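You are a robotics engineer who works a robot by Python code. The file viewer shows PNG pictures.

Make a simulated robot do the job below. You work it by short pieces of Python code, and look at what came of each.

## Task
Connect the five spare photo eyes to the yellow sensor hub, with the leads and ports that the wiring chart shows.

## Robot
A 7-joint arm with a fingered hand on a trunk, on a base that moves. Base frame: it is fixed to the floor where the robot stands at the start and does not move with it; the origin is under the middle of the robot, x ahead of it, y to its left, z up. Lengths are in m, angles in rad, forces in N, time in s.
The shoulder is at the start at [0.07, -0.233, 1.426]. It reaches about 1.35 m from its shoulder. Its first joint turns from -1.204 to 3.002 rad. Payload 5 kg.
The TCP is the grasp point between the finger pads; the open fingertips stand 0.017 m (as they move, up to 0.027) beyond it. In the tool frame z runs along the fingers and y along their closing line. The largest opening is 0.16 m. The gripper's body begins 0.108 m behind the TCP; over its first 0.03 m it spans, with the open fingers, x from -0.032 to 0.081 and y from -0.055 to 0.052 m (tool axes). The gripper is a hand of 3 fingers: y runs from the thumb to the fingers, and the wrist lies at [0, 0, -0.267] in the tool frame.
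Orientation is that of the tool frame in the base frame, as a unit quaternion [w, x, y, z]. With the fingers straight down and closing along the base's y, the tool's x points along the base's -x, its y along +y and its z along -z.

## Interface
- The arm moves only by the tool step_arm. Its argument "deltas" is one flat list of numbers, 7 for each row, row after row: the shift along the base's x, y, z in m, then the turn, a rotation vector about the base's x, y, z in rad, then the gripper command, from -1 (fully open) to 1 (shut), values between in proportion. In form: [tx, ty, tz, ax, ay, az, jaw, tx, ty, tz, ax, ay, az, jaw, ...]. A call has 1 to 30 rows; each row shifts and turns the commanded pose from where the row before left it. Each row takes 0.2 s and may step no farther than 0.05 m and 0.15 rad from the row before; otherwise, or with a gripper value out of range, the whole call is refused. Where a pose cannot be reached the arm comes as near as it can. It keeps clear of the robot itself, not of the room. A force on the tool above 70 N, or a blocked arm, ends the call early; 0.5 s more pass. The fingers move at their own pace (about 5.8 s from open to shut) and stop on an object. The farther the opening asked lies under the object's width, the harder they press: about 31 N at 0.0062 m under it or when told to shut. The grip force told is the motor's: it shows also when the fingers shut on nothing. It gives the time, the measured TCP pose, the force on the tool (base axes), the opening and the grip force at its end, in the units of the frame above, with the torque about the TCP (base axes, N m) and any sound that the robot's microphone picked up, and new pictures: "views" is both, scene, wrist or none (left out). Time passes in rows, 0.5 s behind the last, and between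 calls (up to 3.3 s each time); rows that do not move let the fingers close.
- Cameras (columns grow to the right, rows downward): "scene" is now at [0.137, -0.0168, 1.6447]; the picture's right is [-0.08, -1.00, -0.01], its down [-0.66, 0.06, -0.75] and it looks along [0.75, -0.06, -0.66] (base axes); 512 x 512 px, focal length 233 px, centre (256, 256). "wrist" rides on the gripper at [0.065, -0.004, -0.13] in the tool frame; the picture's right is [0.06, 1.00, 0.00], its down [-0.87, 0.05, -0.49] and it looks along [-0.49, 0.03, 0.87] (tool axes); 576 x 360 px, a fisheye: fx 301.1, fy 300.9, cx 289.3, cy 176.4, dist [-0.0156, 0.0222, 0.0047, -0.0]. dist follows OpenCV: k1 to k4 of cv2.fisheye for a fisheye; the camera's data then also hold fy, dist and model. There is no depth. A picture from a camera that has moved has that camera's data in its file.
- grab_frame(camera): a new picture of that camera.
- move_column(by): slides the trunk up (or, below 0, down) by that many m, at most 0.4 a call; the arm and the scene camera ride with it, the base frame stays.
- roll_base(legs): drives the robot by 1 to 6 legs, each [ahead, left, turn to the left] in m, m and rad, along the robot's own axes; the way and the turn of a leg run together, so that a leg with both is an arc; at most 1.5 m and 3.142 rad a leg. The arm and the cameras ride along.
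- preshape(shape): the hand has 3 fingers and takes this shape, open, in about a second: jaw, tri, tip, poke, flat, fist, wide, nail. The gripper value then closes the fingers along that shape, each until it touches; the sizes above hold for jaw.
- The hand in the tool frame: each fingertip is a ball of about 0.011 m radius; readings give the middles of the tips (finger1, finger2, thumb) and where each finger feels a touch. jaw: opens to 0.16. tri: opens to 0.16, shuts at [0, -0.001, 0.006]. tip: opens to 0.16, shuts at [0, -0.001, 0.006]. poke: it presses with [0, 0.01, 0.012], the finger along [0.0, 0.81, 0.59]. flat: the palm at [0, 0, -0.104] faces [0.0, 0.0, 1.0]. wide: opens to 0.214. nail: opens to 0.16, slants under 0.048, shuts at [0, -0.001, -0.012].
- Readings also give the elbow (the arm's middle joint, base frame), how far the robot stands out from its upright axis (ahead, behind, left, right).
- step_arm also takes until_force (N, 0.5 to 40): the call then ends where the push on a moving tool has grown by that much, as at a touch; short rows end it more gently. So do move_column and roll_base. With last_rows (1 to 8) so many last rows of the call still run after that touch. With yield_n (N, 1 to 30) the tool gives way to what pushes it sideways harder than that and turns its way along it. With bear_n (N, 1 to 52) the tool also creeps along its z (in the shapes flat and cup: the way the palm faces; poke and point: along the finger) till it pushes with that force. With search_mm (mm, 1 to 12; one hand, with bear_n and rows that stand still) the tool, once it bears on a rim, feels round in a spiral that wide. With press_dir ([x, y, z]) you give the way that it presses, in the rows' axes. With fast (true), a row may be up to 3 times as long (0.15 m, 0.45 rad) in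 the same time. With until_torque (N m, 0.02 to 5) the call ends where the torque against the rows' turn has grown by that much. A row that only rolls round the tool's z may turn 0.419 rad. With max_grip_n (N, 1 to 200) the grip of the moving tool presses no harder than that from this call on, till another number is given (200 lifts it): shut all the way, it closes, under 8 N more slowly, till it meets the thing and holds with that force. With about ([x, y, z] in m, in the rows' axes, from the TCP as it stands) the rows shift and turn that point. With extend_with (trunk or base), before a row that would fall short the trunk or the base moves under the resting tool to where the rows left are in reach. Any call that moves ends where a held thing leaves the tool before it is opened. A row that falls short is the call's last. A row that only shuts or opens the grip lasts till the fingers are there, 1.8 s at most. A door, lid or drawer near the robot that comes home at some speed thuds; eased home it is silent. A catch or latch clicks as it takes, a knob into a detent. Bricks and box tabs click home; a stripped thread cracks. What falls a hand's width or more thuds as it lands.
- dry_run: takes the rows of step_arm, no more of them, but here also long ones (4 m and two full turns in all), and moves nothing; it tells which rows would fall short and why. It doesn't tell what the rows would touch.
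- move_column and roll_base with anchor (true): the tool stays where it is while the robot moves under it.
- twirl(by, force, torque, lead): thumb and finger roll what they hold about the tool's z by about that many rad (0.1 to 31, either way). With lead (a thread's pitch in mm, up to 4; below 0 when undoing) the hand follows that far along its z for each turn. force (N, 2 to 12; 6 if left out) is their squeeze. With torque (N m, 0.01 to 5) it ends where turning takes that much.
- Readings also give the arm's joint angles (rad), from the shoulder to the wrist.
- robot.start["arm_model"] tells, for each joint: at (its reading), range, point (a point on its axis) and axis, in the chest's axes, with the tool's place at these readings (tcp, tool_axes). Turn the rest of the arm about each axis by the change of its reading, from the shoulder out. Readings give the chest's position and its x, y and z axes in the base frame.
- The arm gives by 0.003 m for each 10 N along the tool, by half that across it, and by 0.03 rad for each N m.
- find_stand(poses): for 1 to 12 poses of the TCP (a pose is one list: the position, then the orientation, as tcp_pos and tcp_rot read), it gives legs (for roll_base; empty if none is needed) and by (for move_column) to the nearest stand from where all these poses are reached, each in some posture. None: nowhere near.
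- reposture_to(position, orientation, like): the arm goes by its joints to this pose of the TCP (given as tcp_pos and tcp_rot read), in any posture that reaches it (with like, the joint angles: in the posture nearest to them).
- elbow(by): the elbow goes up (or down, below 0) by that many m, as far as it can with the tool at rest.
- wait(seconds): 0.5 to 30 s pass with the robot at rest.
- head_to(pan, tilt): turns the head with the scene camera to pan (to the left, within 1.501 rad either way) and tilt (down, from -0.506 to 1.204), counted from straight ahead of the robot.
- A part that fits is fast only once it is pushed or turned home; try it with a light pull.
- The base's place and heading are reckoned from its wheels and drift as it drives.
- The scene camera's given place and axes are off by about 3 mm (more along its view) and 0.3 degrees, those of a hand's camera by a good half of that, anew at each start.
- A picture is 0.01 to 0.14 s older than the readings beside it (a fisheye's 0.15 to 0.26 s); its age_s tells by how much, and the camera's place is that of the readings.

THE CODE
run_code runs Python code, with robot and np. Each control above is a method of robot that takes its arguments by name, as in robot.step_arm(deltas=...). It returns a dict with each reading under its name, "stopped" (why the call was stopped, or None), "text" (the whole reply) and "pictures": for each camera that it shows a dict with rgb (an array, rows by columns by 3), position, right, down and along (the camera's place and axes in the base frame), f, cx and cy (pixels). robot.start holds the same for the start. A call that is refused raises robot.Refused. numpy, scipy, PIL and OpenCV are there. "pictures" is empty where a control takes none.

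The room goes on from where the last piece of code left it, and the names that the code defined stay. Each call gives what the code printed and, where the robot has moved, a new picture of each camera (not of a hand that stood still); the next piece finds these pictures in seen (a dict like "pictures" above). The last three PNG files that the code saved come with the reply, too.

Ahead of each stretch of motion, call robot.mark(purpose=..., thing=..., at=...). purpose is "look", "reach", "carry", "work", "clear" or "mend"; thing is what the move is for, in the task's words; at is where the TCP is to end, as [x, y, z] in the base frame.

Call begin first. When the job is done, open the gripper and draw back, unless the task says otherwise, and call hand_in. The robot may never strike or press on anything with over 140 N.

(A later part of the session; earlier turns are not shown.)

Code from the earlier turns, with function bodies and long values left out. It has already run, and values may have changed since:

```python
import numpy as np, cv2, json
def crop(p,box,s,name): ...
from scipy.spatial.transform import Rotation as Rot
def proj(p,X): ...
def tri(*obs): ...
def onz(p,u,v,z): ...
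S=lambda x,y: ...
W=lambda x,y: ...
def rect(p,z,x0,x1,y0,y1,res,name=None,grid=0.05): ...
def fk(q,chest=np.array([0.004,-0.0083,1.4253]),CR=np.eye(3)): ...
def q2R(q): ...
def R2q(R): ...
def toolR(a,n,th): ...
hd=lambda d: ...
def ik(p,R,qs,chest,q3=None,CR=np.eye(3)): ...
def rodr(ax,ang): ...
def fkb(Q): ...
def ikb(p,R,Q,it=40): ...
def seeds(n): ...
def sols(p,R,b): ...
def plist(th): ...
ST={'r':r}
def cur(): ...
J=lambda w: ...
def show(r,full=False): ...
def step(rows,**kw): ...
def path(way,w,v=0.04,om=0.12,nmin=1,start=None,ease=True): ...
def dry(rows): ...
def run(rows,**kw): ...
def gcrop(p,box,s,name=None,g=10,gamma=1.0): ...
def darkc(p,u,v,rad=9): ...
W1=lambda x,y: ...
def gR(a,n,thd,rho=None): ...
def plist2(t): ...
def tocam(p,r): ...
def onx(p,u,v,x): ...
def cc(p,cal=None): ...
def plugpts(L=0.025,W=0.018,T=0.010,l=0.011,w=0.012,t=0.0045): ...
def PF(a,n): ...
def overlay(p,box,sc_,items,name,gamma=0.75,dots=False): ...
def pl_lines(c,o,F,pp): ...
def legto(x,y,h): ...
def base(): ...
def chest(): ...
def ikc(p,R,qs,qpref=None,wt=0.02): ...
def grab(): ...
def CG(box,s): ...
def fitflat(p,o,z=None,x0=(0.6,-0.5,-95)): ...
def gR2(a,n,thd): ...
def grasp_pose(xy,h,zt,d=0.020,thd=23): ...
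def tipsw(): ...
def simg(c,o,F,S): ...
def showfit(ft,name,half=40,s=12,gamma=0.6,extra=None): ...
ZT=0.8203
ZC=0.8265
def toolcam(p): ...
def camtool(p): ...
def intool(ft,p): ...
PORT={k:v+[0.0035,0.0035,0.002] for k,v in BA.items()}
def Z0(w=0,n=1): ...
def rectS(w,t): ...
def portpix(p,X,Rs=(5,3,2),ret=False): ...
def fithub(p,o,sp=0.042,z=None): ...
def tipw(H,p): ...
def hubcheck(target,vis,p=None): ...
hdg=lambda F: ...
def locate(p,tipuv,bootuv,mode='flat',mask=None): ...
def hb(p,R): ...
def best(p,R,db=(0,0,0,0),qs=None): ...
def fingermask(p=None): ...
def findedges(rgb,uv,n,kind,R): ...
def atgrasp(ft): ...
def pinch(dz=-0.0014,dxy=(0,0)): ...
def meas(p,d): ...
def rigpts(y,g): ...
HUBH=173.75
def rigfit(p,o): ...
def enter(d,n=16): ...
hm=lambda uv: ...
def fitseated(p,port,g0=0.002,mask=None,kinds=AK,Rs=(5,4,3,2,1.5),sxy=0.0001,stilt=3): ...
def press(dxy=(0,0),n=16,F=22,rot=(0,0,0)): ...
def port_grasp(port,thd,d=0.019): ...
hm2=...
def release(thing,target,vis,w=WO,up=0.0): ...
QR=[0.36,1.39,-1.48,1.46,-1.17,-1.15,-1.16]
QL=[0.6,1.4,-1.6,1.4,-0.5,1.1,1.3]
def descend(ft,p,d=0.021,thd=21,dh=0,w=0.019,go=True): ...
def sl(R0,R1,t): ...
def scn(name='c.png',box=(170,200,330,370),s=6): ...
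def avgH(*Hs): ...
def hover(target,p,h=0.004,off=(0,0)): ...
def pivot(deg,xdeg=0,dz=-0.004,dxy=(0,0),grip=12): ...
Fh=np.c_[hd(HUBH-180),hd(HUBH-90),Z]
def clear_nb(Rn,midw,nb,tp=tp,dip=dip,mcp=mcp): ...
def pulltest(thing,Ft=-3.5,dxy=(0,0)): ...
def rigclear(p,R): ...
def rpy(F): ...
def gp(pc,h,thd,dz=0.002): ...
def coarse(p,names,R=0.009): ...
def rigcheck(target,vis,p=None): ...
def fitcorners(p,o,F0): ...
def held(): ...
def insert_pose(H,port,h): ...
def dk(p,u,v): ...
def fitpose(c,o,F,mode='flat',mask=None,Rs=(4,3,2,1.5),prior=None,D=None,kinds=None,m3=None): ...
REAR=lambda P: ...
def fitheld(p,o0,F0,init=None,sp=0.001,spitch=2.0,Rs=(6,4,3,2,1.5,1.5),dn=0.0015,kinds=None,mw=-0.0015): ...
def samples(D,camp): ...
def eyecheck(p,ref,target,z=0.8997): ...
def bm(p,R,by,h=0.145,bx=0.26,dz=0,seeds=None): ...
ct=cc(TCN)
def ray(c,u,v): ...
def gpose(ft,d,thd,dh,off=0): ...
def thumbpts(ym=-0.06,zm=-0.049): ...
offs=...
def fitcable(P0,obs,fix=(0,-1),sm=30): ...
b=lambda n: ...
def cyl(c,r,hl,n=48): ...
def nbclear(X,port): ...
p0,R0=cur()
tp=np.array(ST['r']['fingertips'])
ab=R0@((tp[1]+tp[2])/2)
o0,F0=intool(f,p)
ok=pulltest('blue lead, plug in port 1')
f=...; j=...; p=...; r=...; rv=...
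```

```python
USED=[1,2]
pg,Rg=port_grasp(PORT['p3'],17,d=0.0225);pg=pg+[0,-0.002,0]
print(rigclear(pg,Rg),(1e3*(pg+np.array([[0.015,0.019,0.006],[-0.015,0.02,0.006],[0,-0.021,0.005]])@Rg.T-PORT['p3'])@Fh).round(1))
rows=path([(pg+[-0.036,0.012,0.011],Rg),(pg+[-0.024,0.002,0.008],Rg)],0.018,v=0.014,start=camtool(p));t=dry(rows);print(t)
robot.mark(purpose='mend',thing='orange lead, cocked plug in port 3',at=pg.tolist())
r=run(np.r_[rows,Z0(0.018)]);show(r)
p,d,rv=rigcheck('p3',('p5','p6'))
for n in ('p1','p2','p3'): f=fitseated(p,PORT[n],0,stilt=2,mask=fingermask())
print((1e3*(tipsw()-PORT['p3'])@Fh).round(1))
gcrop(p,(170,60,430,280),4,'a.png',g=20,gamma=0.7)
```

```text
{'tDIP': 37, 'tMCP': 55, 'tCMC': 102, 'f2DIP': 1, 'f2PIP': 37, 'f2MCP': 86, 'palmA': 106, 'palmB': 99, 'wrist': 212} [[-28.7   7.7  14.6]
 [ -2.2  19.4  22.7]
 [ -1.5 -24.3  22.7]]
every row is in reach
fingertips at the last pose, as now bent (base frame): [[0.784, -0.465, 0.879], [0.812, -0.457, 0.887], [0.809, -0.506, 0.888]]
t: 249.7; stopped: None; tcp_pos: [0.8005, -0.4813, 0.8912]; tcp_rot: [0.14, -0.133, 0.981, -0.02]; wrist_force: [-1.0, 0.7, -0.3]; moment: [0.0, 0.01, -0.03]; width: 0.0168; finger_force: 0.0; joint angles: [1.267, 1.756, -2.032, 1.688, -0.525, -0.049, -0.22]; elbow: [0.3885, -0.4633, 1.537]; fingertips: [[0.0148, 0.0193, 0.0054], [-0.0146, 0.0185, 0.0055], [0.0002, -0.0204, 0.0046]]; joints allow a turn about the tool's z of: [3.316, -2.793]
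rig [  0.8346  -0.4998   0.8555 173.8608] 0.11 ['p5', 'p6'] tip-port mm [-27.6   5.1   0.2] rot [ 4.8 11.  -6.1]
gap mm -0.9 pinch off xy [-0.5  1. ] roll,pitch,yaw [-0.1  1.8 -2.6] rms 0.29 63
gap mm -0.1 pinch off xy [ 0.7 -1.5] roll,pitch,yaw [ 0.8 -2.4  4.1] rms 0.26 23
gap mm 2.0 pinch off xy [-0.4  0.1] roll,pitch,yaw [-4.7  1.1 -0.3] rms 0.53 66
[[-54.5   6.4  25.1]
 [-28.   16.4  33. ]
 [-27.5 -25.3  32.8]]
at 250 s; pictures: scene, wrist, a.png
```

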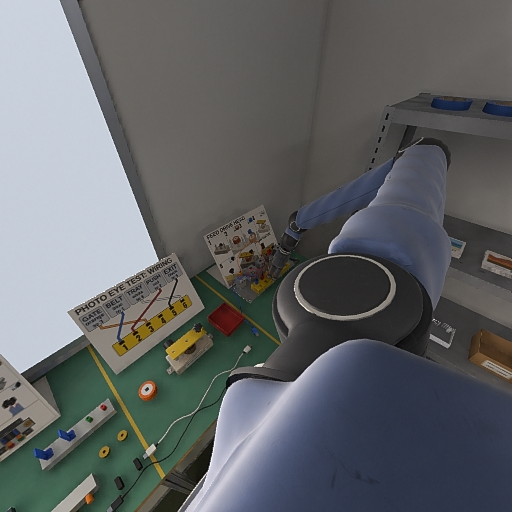

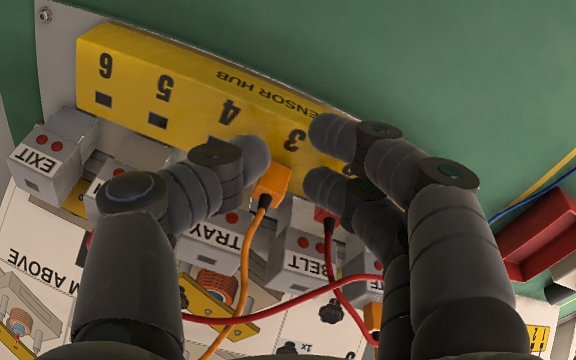

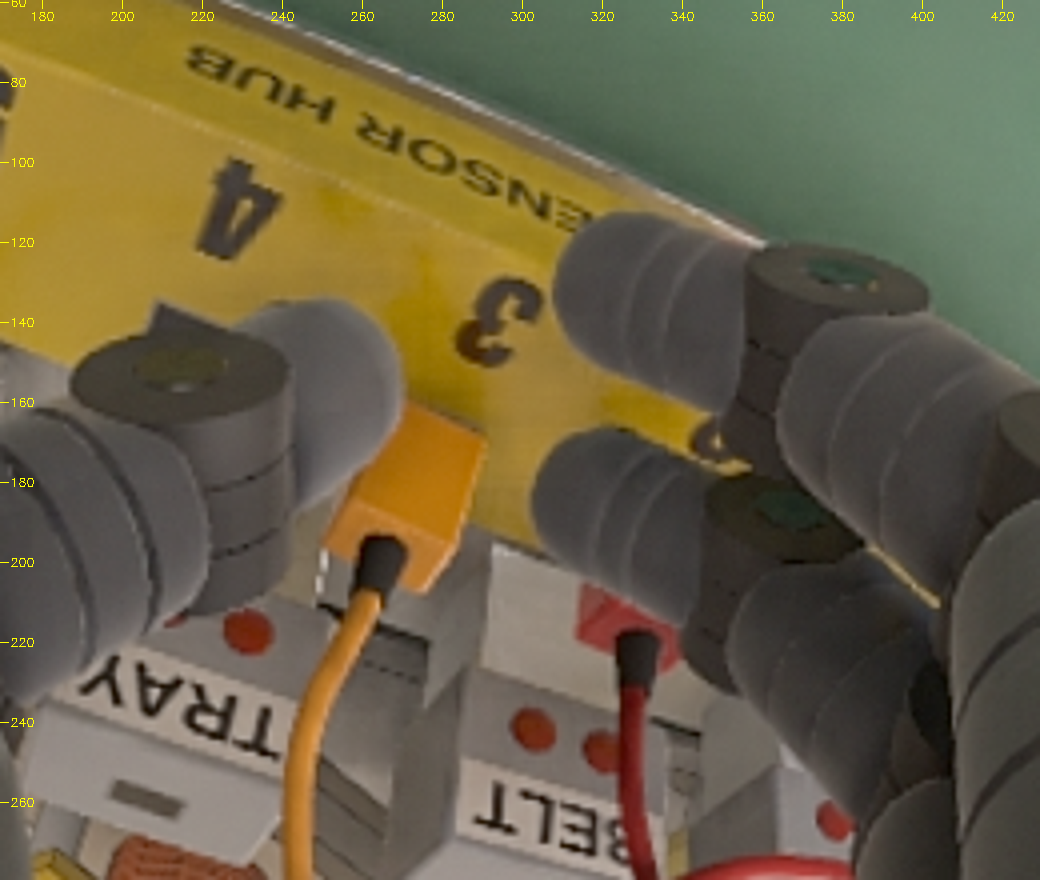

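```python
f=fitseated(p,PORT['p3'],0.001,stilt=6,mask=fingermask(),Rs=(6,5,4,3,2,2,1.5));showfit(f,'a.png')
pg,Rg=port_grasp(PORT['p3'],17,d=0.0225);pg=pg+[0,0.0003,0]
rows=path([(pg+[-0.012,0,0.004],Rg),(pg,Rg)],0.017,v=0.005,start=camtool(p),ease=False)
r=step(np.r_[rows,Z0(0.017)],until_force=6);show(r)
p,d,rv=rigcheck('p3',('p5','p6'));print((1e3*(tipsw()-PORT['p3'])@Fh).round(1))
f=fitseated(p,PORT['p3'],0.001,stilt=6,mask=fingermask(),Rs=(6,5,4,3,2,2,1.5));showfit(f,'b.png')
```

```text
gap mm 1.7 pinch off xy [0.3 0.3] roll,pitch,yaw [22.7 -1.  -0.7] rms 0.56 69
t: 251.7; stopped: stopped in row 7: the force on the tool changed by as much as was asked; the commanded pose now lies on the row's line, as far along as the tool got; tcp_pos: [0.8228, -0.4818, 0.8842]; tcp_rot: [0.141, -0.131, 0.981, -0.022]; wrist_force: [-4.0, -2.5, 0.4]; moment: [0.02, -0.01, 0.05]; width: 0.0165; finger_force: 0.0; joint angles: [1.258, 1.716, -2.026, 1.656, -0.518, -0.049, -0.199]; elbow: [0.4124, -0.4645, 1.5324]; fingertips: [[0.0148, 0.0193, 0.0054], [-0.0148, 0.0185, 0.0062], [-0.0006, -0.0211, 0.0051]]; touch: [None, [-0.0227, 0.0308, 0.0031], [-0.004, -0.0114, 0.0056]]; joints allow a turn about the tool's z of: [3.316, -2.793]; stopped in row 7: the force on the tool changed by as much as was asked; the commanded pose now lies on the row's line, as far along as the tool got
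rig [  0.8332  -0.5001   0.857  173.9617] 0.16 ['p5', 'p6'] tip-port mm [-5.   5.8 -6.5] rot [ 4.5 10.9 -6.4]
[[-30.8   8.8  16.5]
 [ -3.9  18.8  23.8]
 [ -2.8 -23.3  24.2]]
gap mm 1.5 pinch off xy [ 0.1 -1.5] roll,pitch,yaw [-1.4 -0.4  3.5] rms 0.28 86
at 252 s; pictures: scene, wrist, a.png, b.png
```

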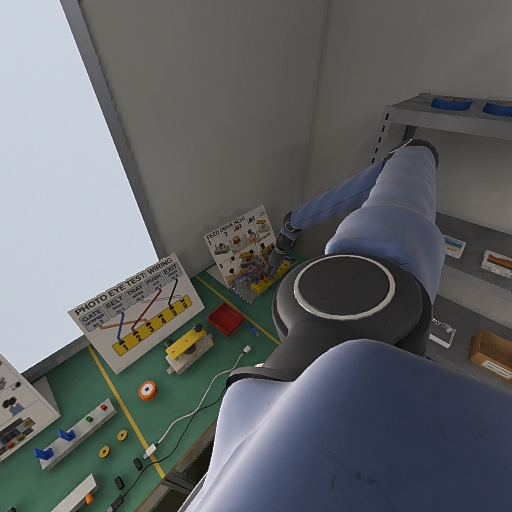

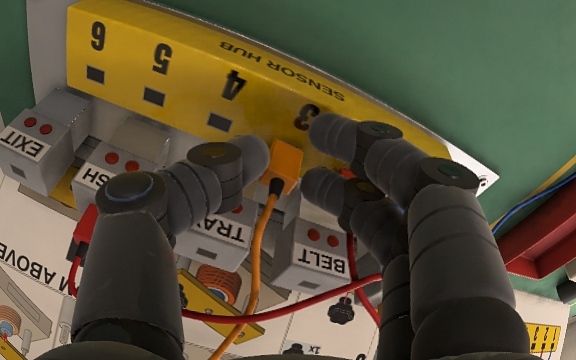

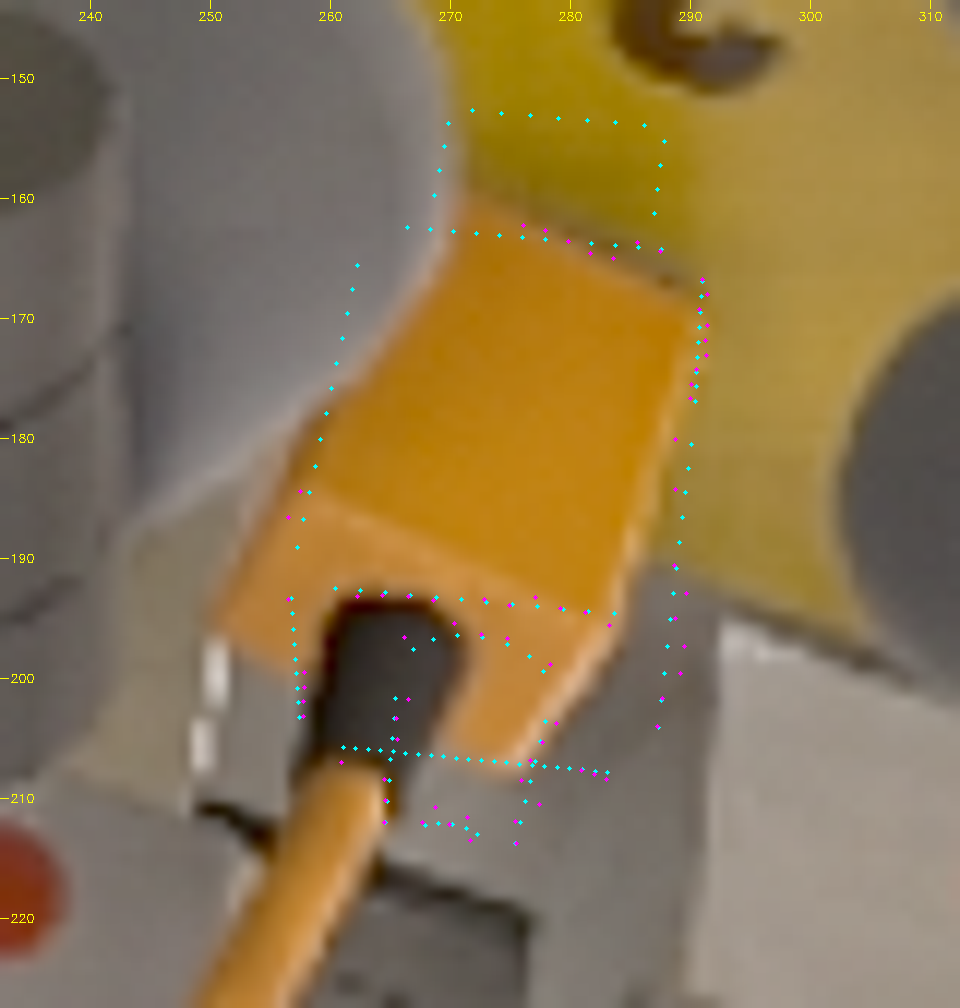

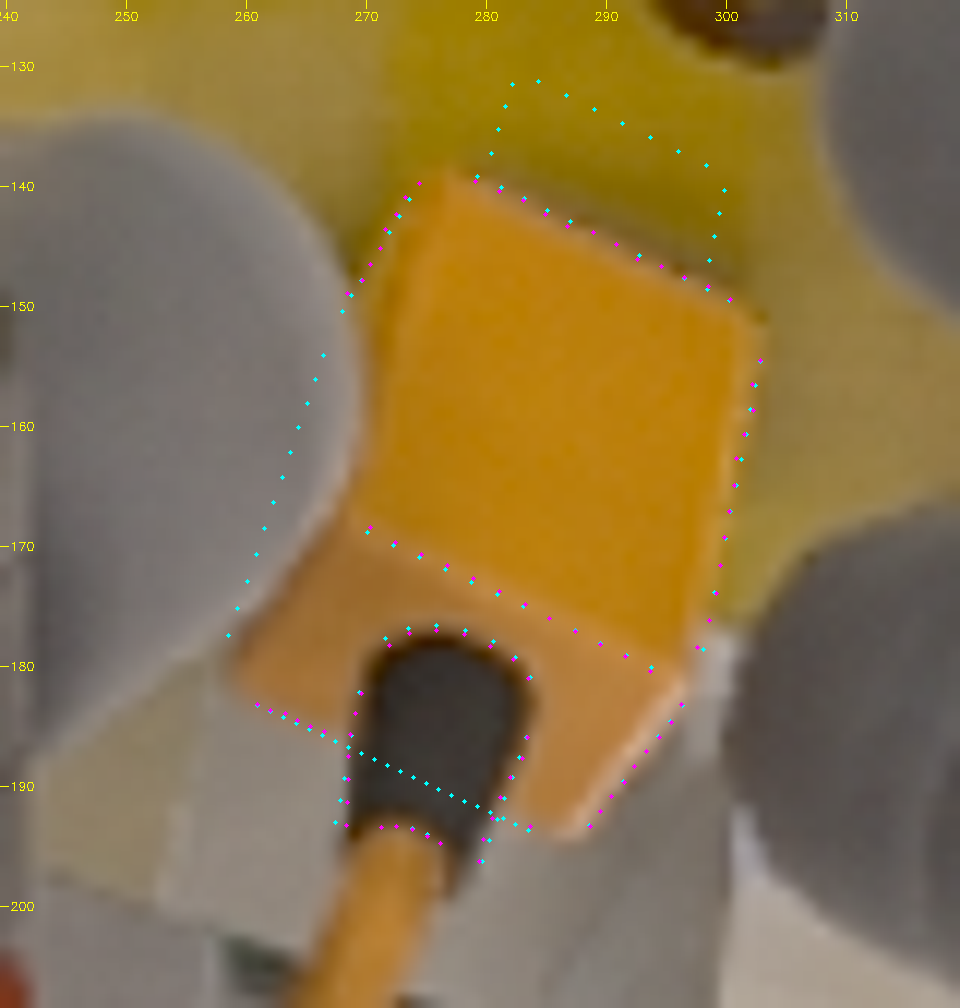

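```python
r=step([[0,0,0,0,0,0,1],[0,0,0,0,0,0,1]],max_grip_n=200);show(r)
p,d,rv=rigcheck('p3',('p4','p5','p6'));print((1e3*(tipsw()-PORT['p3'])@Fh).round(1))
f=fitseated(p,PORT['p3'],0.0015,mask=hm2,stilt=6,Rs=(4,3,2,1.5));showfit(f,'a.png')
if held() and np.linalg.norm(f['off'])<0.003:
    r=press(-0.8*f['off'],n=12,F=24)
    p,d,rv=rigcheck('p3',('p4','p5','p6'));print((1e3*(tipsw()-PORT['p3'])@Fh).round(1))
    f=fitseated(p,PORT['p3'],0.0,mask=hm2,stilt=4,Rs=(4,3,2,1.5));showfit(f,'b.png')
```

```text
t: 253.4; stopped: None; tcp_pos: [0.8233, -0.4804, 0.8839]; tcp_rot: [0.142, -0.13, 0.981, -0.022]; wrist_force: [0.3, -1.9, -0.3]; moment: [0.05, -0.03, 0.08]; width: 0.0065; finger_force: 30.6; joint angles: [1.258, 1.716, -2.026, 1.655, -0.517, -0.047, -0.199]; elbow: [0.4132, -0.4619, 1.5326]; mean force: [-0.85, -1.34, 0.34]; fingertips: [[0.0153, -0.0049, 0.0004], [-0.0151, 0.0146, 0.007], [0.0003, -0.0145, 0.004]]; touch: [None, [-0.0132, 0.0116, 0.0062], [-0.0026, -0.0082, 0.0046]]; joints allow a turn about the tool's z of: [3.316, -2.793]
rig [  0.8341  -0.5007   0.8557 173.8778] 0.1 ['p4', 'p5', 'p6'] tip-port mm [-3.9  5.7 -6.6] rot [ 4.7 10.8 -6.4]
[[-24.7 -12.1  24.1]
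 [ -2.6  17.2  24.5]
 [ -6.9 -15.6  25.5]]
gap mm -0.6 pinch off xy [1.1 0.7] roll,pitch,yaw [ 1.8 -2.9 -2.6] rms 0.58 44
t: 256.6; stopped: stopped in row 13: the force on the tool changed by as much as was asked; the commanded pose now lies on the row's line, as far along as the tool got; tcp_pos: [0.8239, -0.4827, 0.8814]; tcp_rot: [0.145, -0.132, 0.98, -0.021]; wrist_force: [0.6, -1.6, 5.7]; moment: [0.12, -0.12, 0.13]; width: 0.0061; finger_force: 31.1; joint angles: [1.246, 1.712, -2.026, 1.648, -0.497, -0.04, -0.202]; elbow: [0.4112, -0.4641, 1.5307]; fingertips: [[0.0153, -0.0049, 0.0004], [-0.0151, 0.0159, 0.0071], [-0.0003, -0.0144, 0.0032]]; touch: [None, [-0.013, 0.0114, 0.0061], [-0.0024, -0.0076, 0.0036]]; joints allow a turn about the tool's z of: [3.142, -2.793]; stopped in row 13: the force on the tool changed by as much as was asked; the commanded pose now lies on the row's line, as far along as the tool got
rig [  0.834   -0.4997   0.8552 173.9632] 0.16 ['p4', 'p5', 'p6'] tip-port mm [-3.4  4.3 -9.4] rot [ 4.6 10.4 -6.2]
[[-23.6 -15.3  21.9]
 [ -2.   15.3  22.4]
 [ -5.5 -18.4  24.4]]
gap mm -2.6 pinch off xy [0.9 0.2] roll,pitch,yaw [ 2.1 -2.7 -1.4] rms 0.51 51
at 257 s; pictures: scene, wrist, a.png, b.png
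```

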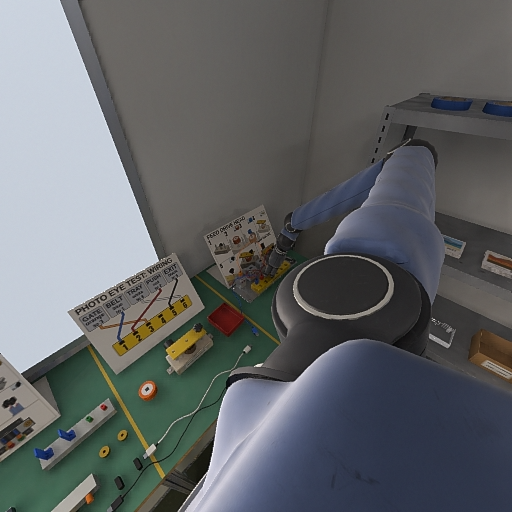

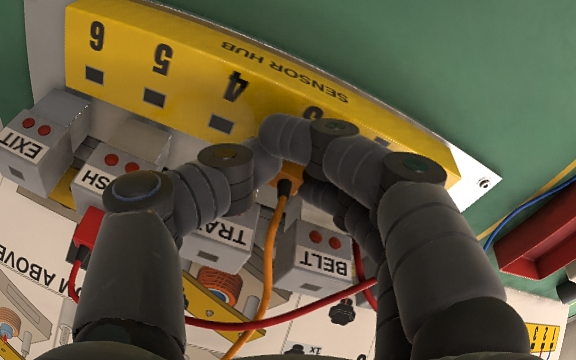

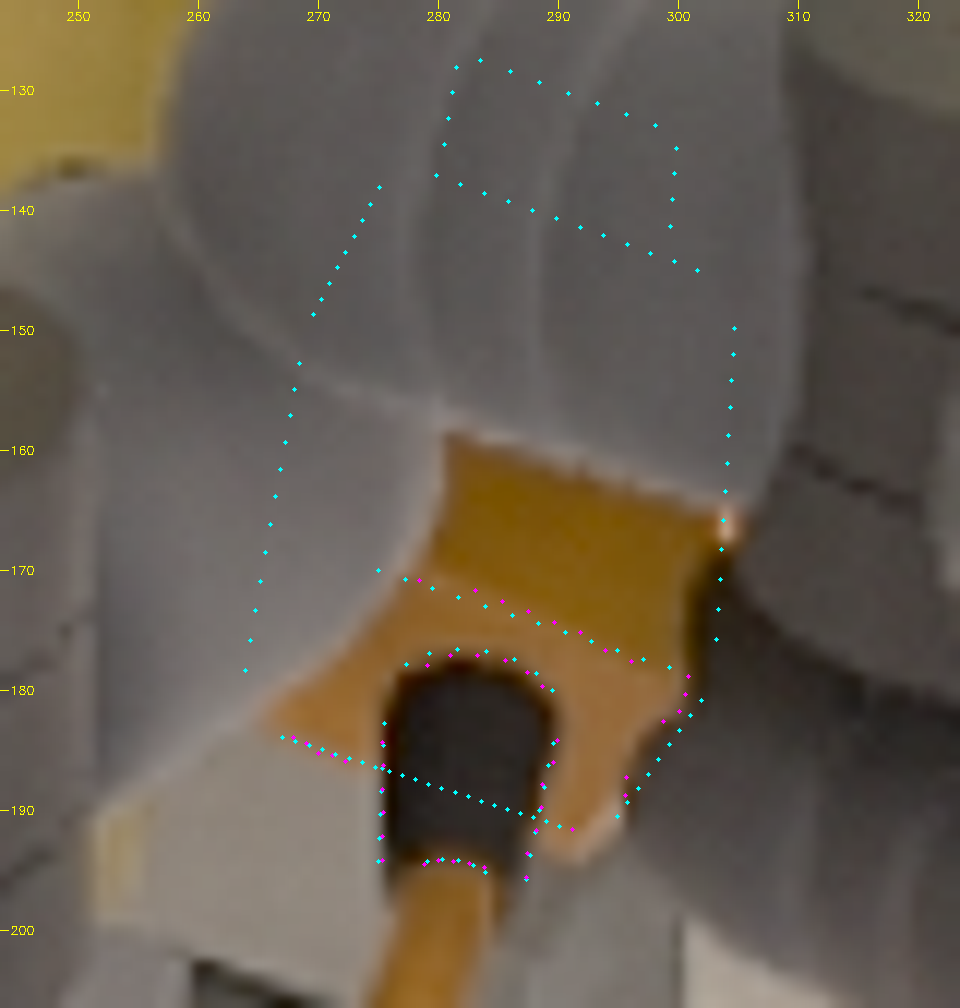

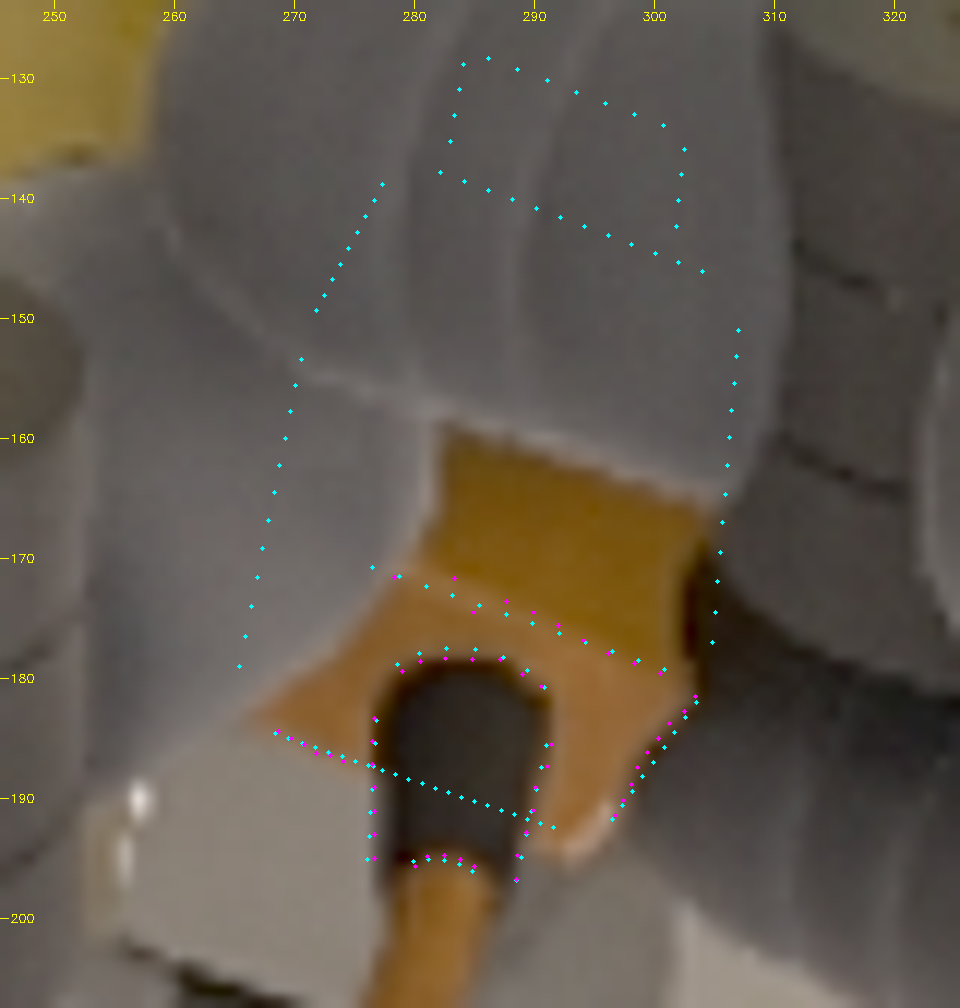

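```python
robot.mark(purpose='clear',thing='orange lead, plug in port 3',at=(cur()[0]+[-0.04,0.003,0.02]).tolist())
r=step([[0,0,0,0,0,0,J(0.0165)]]);show(r)
p,d,rv=rigcheck('p3',('p4','p5','p6'));print((1e3*(tipsw()-PORT['p3'])@Fh).round(1))
f=fitseated(p,PORT['p3'],0.0,stilt=4,mask=fingermask(),Rs=(5,4,3,2,1.5));showfit(f,'b.png')
sC=scn('c.png',box=(215,280,285,360),s=12)
```

```text
t: 258.3; stopped: None; tcp_pos: [0.8225, -0.4836, 0.882]; tcp_rot: [0.145, -0.132, 0.98, -0.02]; wrist_force: [-1.0, -2.0, 0.9]; moment: [0.02, -0.02, 0.02]; width: 0.014; finger_force: 0.1; joint angles: [1.246, 1.714, -2.025, 1.649, -0.501, -0.04, -0.204]; elbow: [0.4129, -0.4632, 1.533]; mean force: [-0.46, -1.04, 0.82]; fingertips: [[0.0139, -0.0001, 0.0003], [-0.015, 0.0201, 0.006], [0.0004, -0.017, 0.0023]]; touch: [None, [-0.0232, 0.0351, 0.0017], [-0.0049, -0.0068, 0.0041]]; joints allow a turn about the tool's z of: [3.142, -2.793]
rig [  0.8334  -0.4999   0.8563 173.8266] 0.14 ['p4', 'p5', 'p6'] tip-port mm [-4.4  4.  -8.6] rot [ 4.7 10.3 -6.1]
[[-24.8 -11.2  21.5]
 [ -4.7  18.3  22.6]
 [ -6.2 -21.9  24.7]]
gap mm -0.7 pinch off xy [-0.2 -0.2] roll,pitch,yaw [-4.   0.7  0.6] rms 0.37 48
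at 258 s; pictures: scene, wrist, b.png, c.png
```

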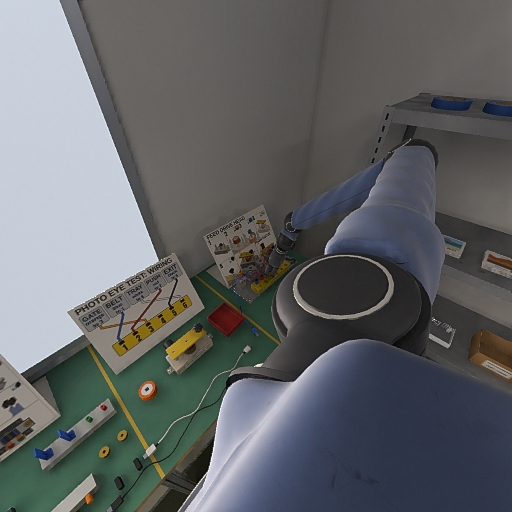

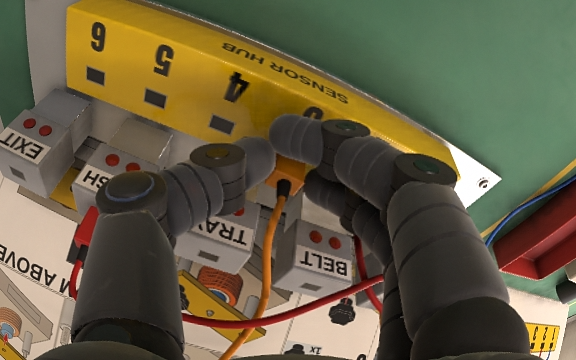

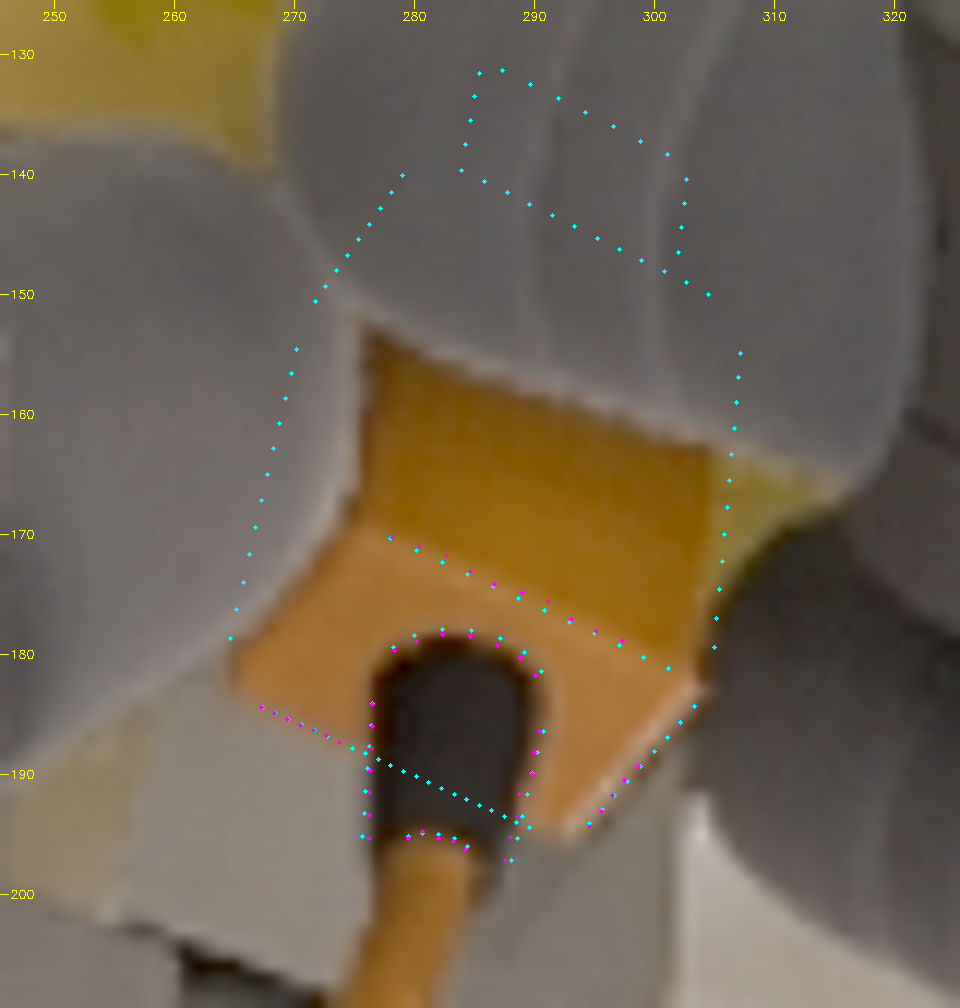

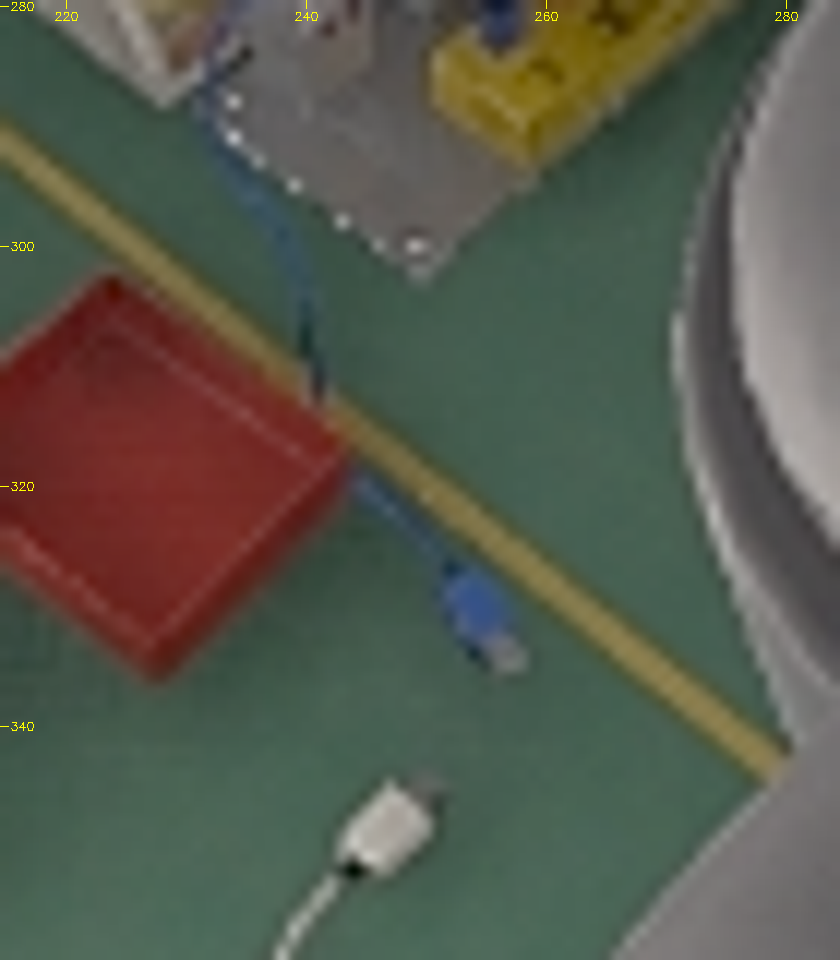

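```python
a_=onz(sC,257.3-offs[0],335-offs[1],ZC+0.002);b_=onz(sC,252-offs[0],326.5-offs[1],ZC+0.002);hB=np.degrees(np.arctan2(*(a_-b_)[1::-1]));oB=0.78*a_+0.22*b_;print(a_,b_,hB,np.linalg.norm(a_-b_))
x0,y0,h0=ST['r']['robot x, y, heading']
rng=np.random.default_rng(0)
SE=[QR,QL,None,[0.8,1.4,-1.6,1.2,0.5,1.5,2.0],[0.8,1.4,-1.6,1.2,0.0,-1.5,-2.5],[0.8,1.4,-1.6,1.2,0.5,-1.5,2.5],[0.8,1.4,-1.6,1.2,-1.0,1.5,2.5],[0.8,1.4,-1.6,1.2,-1.0,1.5,-2.5]]
def bq(p,R,by=None,h=None,bx=None,dz=0):
    o=[best(p,R,((bx or x0)-x0,(by or y0)-y0,(h0 if h is None else h)-h0,dz),q) for q in SE]
    o=sorted([a for a in o if a[1]<0.01],key=lambda a:-a[2]);return o[0] if o else None
for th in (25,35,45,60):
  for dh in (0,-15,-30):
    pg,Rg=grasp_pose(oB[:2],hB+dh,ZT,d=0.021,thd=th);print(th,dh,bq(pg,Rg))
```

```text
[ 0.6808 -0.1773  0.8285] [ 0.7238 -0.1969  0.8285] 155.51520551532303 0.04729326947633502
25 0 (array([ 1.28,  0.85, -2.57,  1.16, -1.33,  1.12,  0.09]), 0.0, 0.0, array([ 0.79, -0.25,  1.39]))
25 -15 (array([ 1.22,  0.99, -2.44,  1.16, -1.25,  1.19,  0.26]), 0.0, 0.13, array([ 0.74, -0.31,  1.39]))
25 -30 (array([ 1.08,  1.16, -2.17,  1.21, -1.15,  1.19,  0.48]), 0.0, 0.31, array([ 0.66, -0.37,  1.39]))
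35 0 (array([ 1.28,  1.05, -2.3 ,  1.34, -1.29,  0.8 ,  0.28]), 0.0, 0.18, array([ 0.73, -0.33,  1.42]))
35 -15 (array([ 1.18,  1.17, -2.14,  1.34, -1.22,  0.86,  0.44]), 0.0, 0.25, array([ 0.67, -0.37,  1.42]))
35 -30 (array([ 0.96,  1.3 , -1.87,  1.38, -1.1 ,  0.89,  0.65]), 0.0, 0.36, array([ 0.6 , -0.41,  1.42]))
45 0 (array([ 1.23,  1.19, -2.1 ,  1.51, -1.24,  0.55,  0.41]), 0.0, 0.22, array([ 0.67, -0.38,  1.44]))
45 -15 (array([ 1.08,  1.3 , -1.92,  1.51, -1.17,  0.61,  0.57]), 0.0, 0.3, array([ 0.61, -0.4 ,  1.43]))
45 -30 (array([ 0.8 ,  1.4 , -1.63,  1.54, -1.04,  0.65,  0.77]), 0.0, 0.43, array([ 0.55, -0.43,  1.44]))
60 0 (array([ 1.04,  1.36, -1.8 ,  1.73, -1.16,  0.22,  0.52]), 0.0, 0.31, array([ 0.59, -0.42,  1.45]))
60 -15 (array([ 0.83,  1.42, -1.59,  1.73, -1.07,  0.28,  0.7 ]), 0.0, 0.4, array([ 0.54, -0.43,  1.45]))
60 -30 (array([ 0.51,  1.49, -1.3 ,  1.76, -0.93,  0.31,  0.91]), 0.0, 0.54, array([ 0.51, -0.45,  1.46]))
at 258 s; pictures: none, as the robot has not moved
```

```python
for by in (0.45,0.55):
  for th in (25,30,35):
    pg,Rg=grasp_pose(oB[:2],hB,ZT,d=0.021,thd=th);print(by,th,bq(pg,Rg,by))
pg,Rg=grasp_pose(oB[:2],hB,ZT,d=0.021,thd=32);q=bq(pg,Rg)[0];print(q)
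ch,CR=chest();print(np.array(fk(q,ch,CR)[2]).round(3));hb(pg,Rg)
print('tray',[onz(sC,u-offs[0],v-offs[1],0.852).round(3) for u,v in ((244,318),(227.5,336),(224,302))])
print('sign',onz(sC,228-offs[0],288-offs[1],ZT))
```

```text
0.45 25 None
0.45 30 None
0.45 35 (array([ 1.27,  0.99, -2.52,  1.05, -1.36,  0.98, -0.06]), 0.0, 0.05, array([ 0.74, -0.18,  1.41]))
0.55 25 None
0.55 30 (array([ 0.88,  1.  , -2.56,  0.54,  1.34,  1.99,  2.22]), 0.001, 0.01, array([ 0.67, -0.09,  1.3 ]))
0.55 35 None
[ 1.29  1.   -2.37  1.29 -1.3   0.89  0.23]
[[ 0.362  0.183  1.533]
 [ 0.375  0.096  1.533]
 [ 0.483 -0.031  1.508]
 [ 0.746 -0.31   1.417]
 [ 0.965 -0.256  1.056]
 [ 0.913 -0.296  0.988]
 [ 0.872 -0.275  0.96 ]]
  tDIP [ 0.72  -0.231] clear over bench 0.0092
  tMCP [ 0.744 -0.266] clear over bench 0.0181
  tCMC [ 0.788 -0.274] clear over bench 0.0472
  f2DIP [ 0.742 -0.168] clear over bench 0.0175
  f2PIP [ 0.774 -0.169] clear over bench 0.0398
  f2MCP [ 0.811 -0.2  ] clear over bench 0.061
  palmA [ 0.8   -0.278] clear over bench 0.0352
  palmB [ 0.823 -0.189] clear over bench 0.0663
  wrist [ 0.913 -0.295] clear over bench 0.1091
tray [array([ 0.769, -0.199,  0.852]), array([ 0.772, -0.09 ,  0.852]), array([ 0.901, -0.213,  0.852])]
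sign [ 0.9621 -0.308   0.8203]
at 258 s; pictures: none, as the robot has not moved
```

```python
p0,R0=cur();pg,Rg=grasp_pose(oB[:2],hB,ZT,d=0.021,thd=35)
j=J(0.018)
rows0=[[0,-0.0005,0,0,0,0,j],[-0.003,0,0.002,0,0,0,j],[-0.008,0.001,0.004,0,0,0,j],[-0.014,0.002,0.006,0,0,0,j],[-0.014,0.004,0.008,0,0,0,J(0.022)]]
p1_=p0+np.sum(rows0,0)[:3]
rows=path([(p1_+[-0.04,0.04,0.04],sl(R0,Rg,0.12)),(np.array([0.705,-0.30,0.965]),sl(R0,Rg,0.55)),(pg+[0,-0.015,0.085],sl(R0,Rg,0.92)),(pg+[0,0,0.048],Rg)],0.022,v=0.025,om=0.1,start=(p1_,R0))
t=dry(np.r_[rows0,rows]);print(t)
if 'every row' in t:
    r=step(rows0);show(r)
    pD=grab()
    robot.mark(purpose='reach',thing='blue lead, plug for the BELT eye',at=pg.tolist())
    r=run(np.r_[rows,Z0(0.022)]);show(r)
    p=grab();gcrop(p,(0,0,576,360),2,'a.png',g=50,gamma=0.7);gcrop(pD,(170,60,430,280),4,'b.png',g=20,gamma=0.7)
```

```text
every row is in reach
fingertips at the last pose, as now bent (base frame): [[0.7, -0.193, 0.897], [0.718, -0.169, 0.877], [0.703, -0.206, 0.879]]
t: 259.9; stopped: None; tcp_pos: [0.7843, -0.4748, 0.8987]; tcp_rot: [0.14, -0.128, 0.982, -0.024]; wrist_force: [-0.2, -0.2, -1.4]; moment: [-0.03, 0.0, -0.02]; width: 0.0223; finger_force: 0.1; joint angles: [1.223, 1.787, -1.998, 1.735, -0.515, -0.073, -0.211]; elbow: [0.3731, -0.4614, 1.5489]; fingertips: [[0.0154, 0.0212, 0.0066], [-0.0157, 0.0206, 0.0054], [-0.0001, -0.0217, 0.0055]]; joints allow a turn about the tool's z of: [3.316, -2.793]
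t: 263.4; stopped: None; tcp_pos: [0.7071, -0.1909, 0.8862]; tcp_rot: [-0.43, 0.034, 0.882, 0.191]; wrist_force: [0.2, -0.1, -1.3]; moment: [0.02, 0.04, -0.03]; width: 0.0224; finger_force: 0.0; joint angles: [1.318, 1.122, -2.227, 1.436, -1.382, 0.737, 0.302]; elbow: [0.7038, -0.3538, 1.4427]; fingertips: [[0.0154, 0.0212, 0.0066], [-0.0157, 0.0206, 0.0054], [-0.0001, -0.0217, 0.0055]]; joints allow a turn about the tool's z of: [2.618, -3.316]
at 263 s; pictures: scene, wrist, a.png, b.png
```

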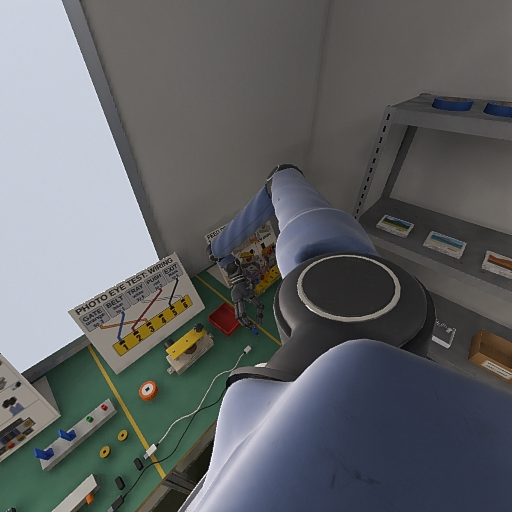

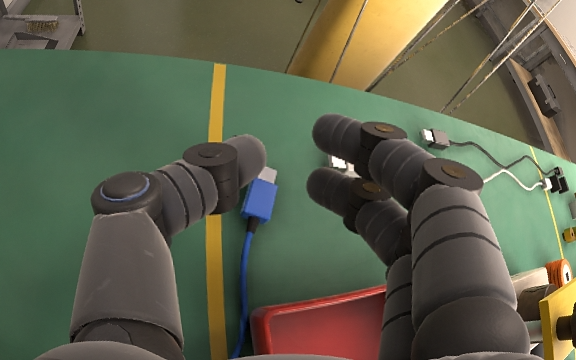

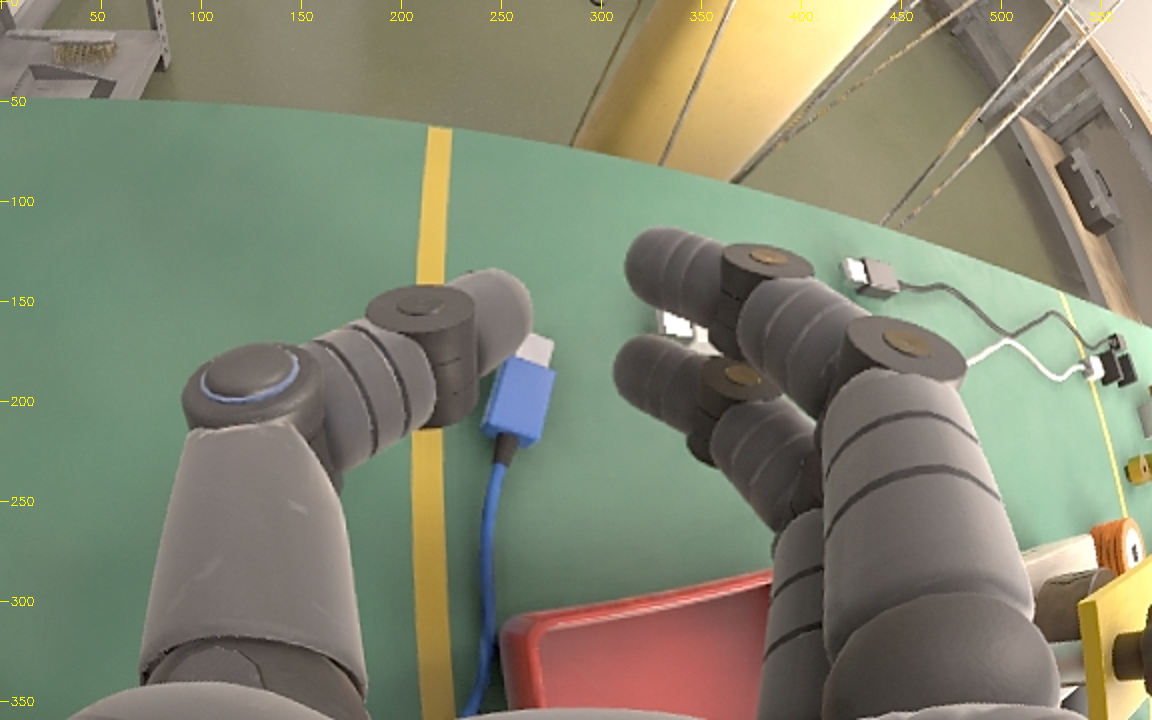

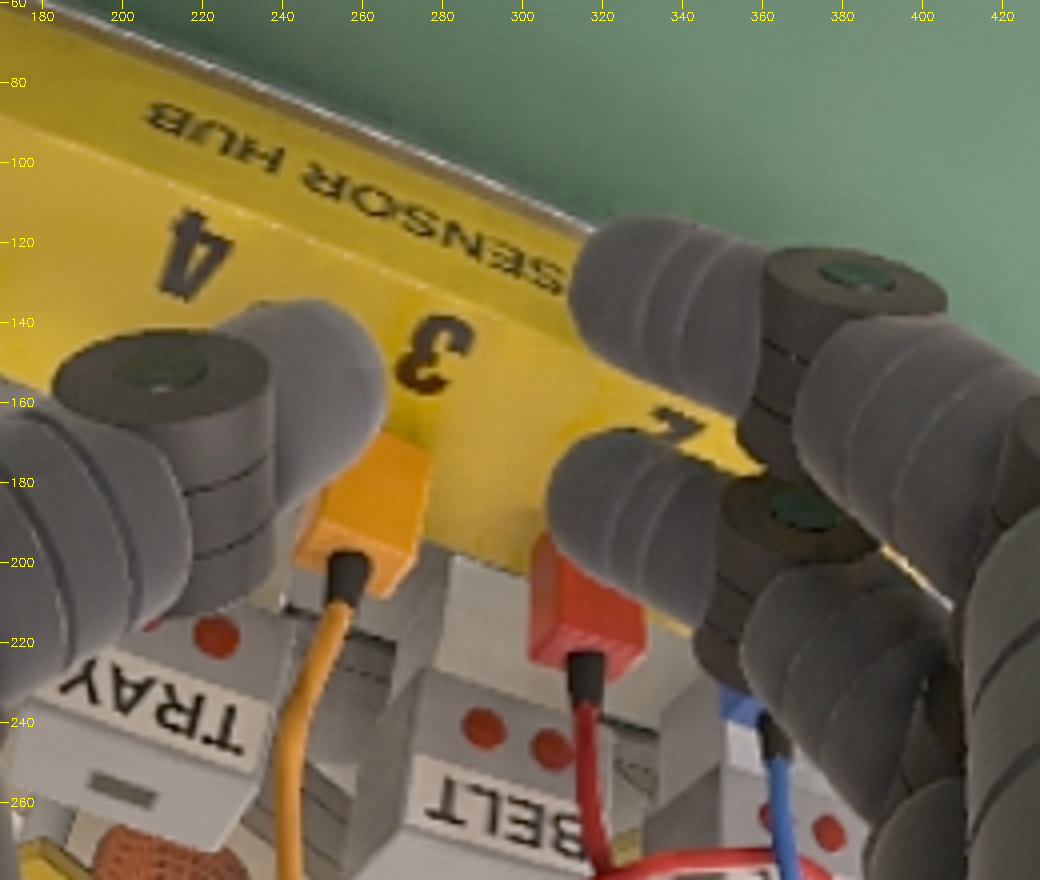

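```python
Pk=dict(PORT);rigcheck('p3',('p5','p6'),pD)
for n in ('p2','p3'): fitseated(pD,PORT[n],0,stilt=2,mask=fingermask(),Rs=(3,2,1.5))
ft=locate(p,(268,168),(251,230),mask=fingermask());f3=fitpose(cc(p),ft['o'],ft['F'],'free',mask=fingermask(),Rs=(3,2,1.5));print(f3['o'],rpy(f3['F']),f3['rms']);showfit(f3,'a.png')
c=cc(p);print('tray rim',[onz(c,u,v,0.852).round(3) for u,v in ((252,315),(265,305),(320,297),(382,284))])
for uv,xx in (((383,131),0.0255),((452,174),0.027),((370,188),-0.0045)):
    o_,a=ray(ct,*uv);print((o_+a*(xx-o_[0])/a[0]).round(4))
print('black',onz(c,422,133,ZC+0.004),onz(c,452,143,ZC+0.002))
```

```text
rig [  0.834   -0.5002   0.8563 173.814 ] 0.05 ['p5', 'p6'] tip-port mm [-44.4  11.4   8.6] rot [ 4.5 10.8 -6.6]
gap mm -0.1 pinch off xy [1.6 1.4] roll,pitch,yaw [ 2.8 -4.3 -4.3] rms 0.51 61
gap mm -0.2 pinch off xy [-0.1 -0.3] roll,pitch,yaw [-2.1  0.5  0.8] rms 0.37 71
len 0.045 [ 0.693  -0.1829  0.8265] 156.3 0.43 | free z [ 0.6923 -0.1821  0.8242] 156.3 0.41
[ 0.6917 -0.1816  0.8229] [156.7   1.6  -2.3] 0.35
tray rim [array([ 0.775, -0.211,  0.852]), array([ 0.771, -0.203,  0.852]), array([ 0.773, -0.17 ,  0.852]), array([ 0.775, -0.124,  0.852])]
[ 0.0255  0.0406 -0.0112]
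[ 0.027   0.0544 -0.0509]
[-0.0045  0.0409 -0.0099]
black [ 0.6469 -0.0062  0.8305] [0.655  0.0467 0.8285]
at 263 s; pictures: a.png
```

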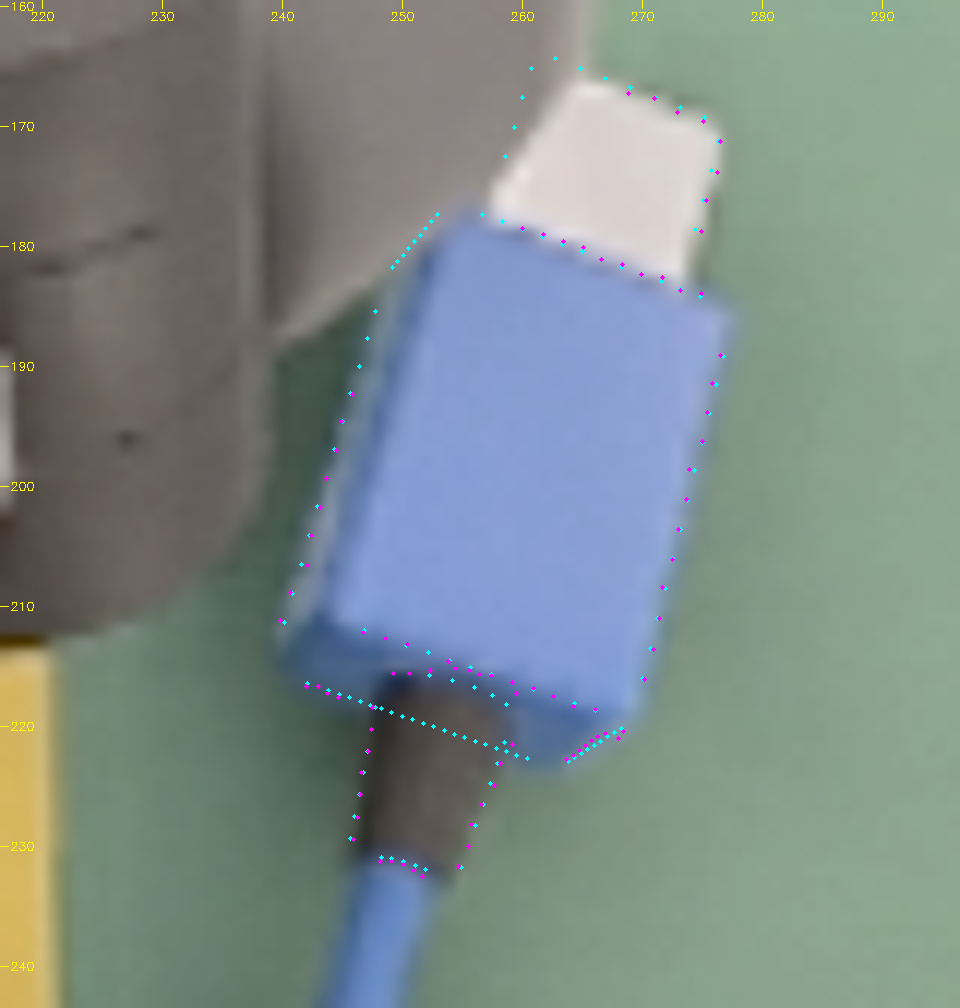

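```python
def f2pts():
    P=[cyl((0.039,-0.011),0.0108,0.0108,24)+[-0.015,0,0],cyl((0.053,-0.051),0.0122,0.012,24)+[-0.015,0,0]]
    sph=Rot.random(60,random_state=0).apply([0,0,1])
    for a,b,rr in (((0.039,-0.011),(0.053,-0.051),0.0112),((0.053,-0.051),(0.036,-0.11),0.013)):
        for s in np.linspace(0,1,10): P.append(np.r_[-0.015,np.array(a)*(1-s)+np.array(b)*s]+rr*sph)
    return np.concatenate(P)
F2P=f2pts();cl={}
for th in (28,30,32,34):
    pg,Rg=gpose(ft,0.021,th,-3);X=pg+F2P@Rg.T
    cl[th]=np.hypot(np.maximum(0.772-X[:,0],0),np.maximum(X[:,2]-0.852,0)).min();print(th,cl[th].round(4),bq(pg,Rg)[2])
if cl[32]>0.002:
    ft['o'][2]=0.8258
    r=descend(ft,p,d=0.021,thd=32,dh=-3,w=0.021)
    if r: w,ft,o0,F0=atgrasp(ft)
```

```text
28 0.0 0.11
30 0.0014 0.16
32 0.0029 0.17
34 0.0045 0.18
t: 266.8; stopped: stopped in row 15: the force on the tool changed by as much as was asked; the commanded pose now lies on the row's line, as far along as the tool got; tcp_pos: [0.7154, -0.1935, 0.8419]; tcp_rot: [-0.442, 0.048, 0.871, 0.209]; wrist_force: [-0.3, 0.5, 1.0]; moment: [0.01, -0.03, -0.01]; width: 0.0225; finger_force: 0.2; joint angles: [1.222, 1.038, -2.231, 1.281, -1.368, 0.836, 0.229]; elbow: [0.7278, -0.3249, 1.4035]; fingertips: [[0.0154, 0.0212, 0.0066], [-0.0157, 0.0206, 0.0054], [-0.0003, -0.0228, 0.0038]]; joints allow a turn about the tool's z of: [2.793, -3.316]; stopped in row 15: the force on the tool changed by as much as was asked; the commanded pose now lies on the row's line, as far along as the tool got
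[ 0.6939 -0.182   0.8256] 155.6 0.37 tips in plug frame [[-7.3, 12.9, 33.5], [-24.3, 22.7, 9.4], [-23.3, -23.3, 8.5]]
at 267 s; pictures: scene, wrist, a.png
```

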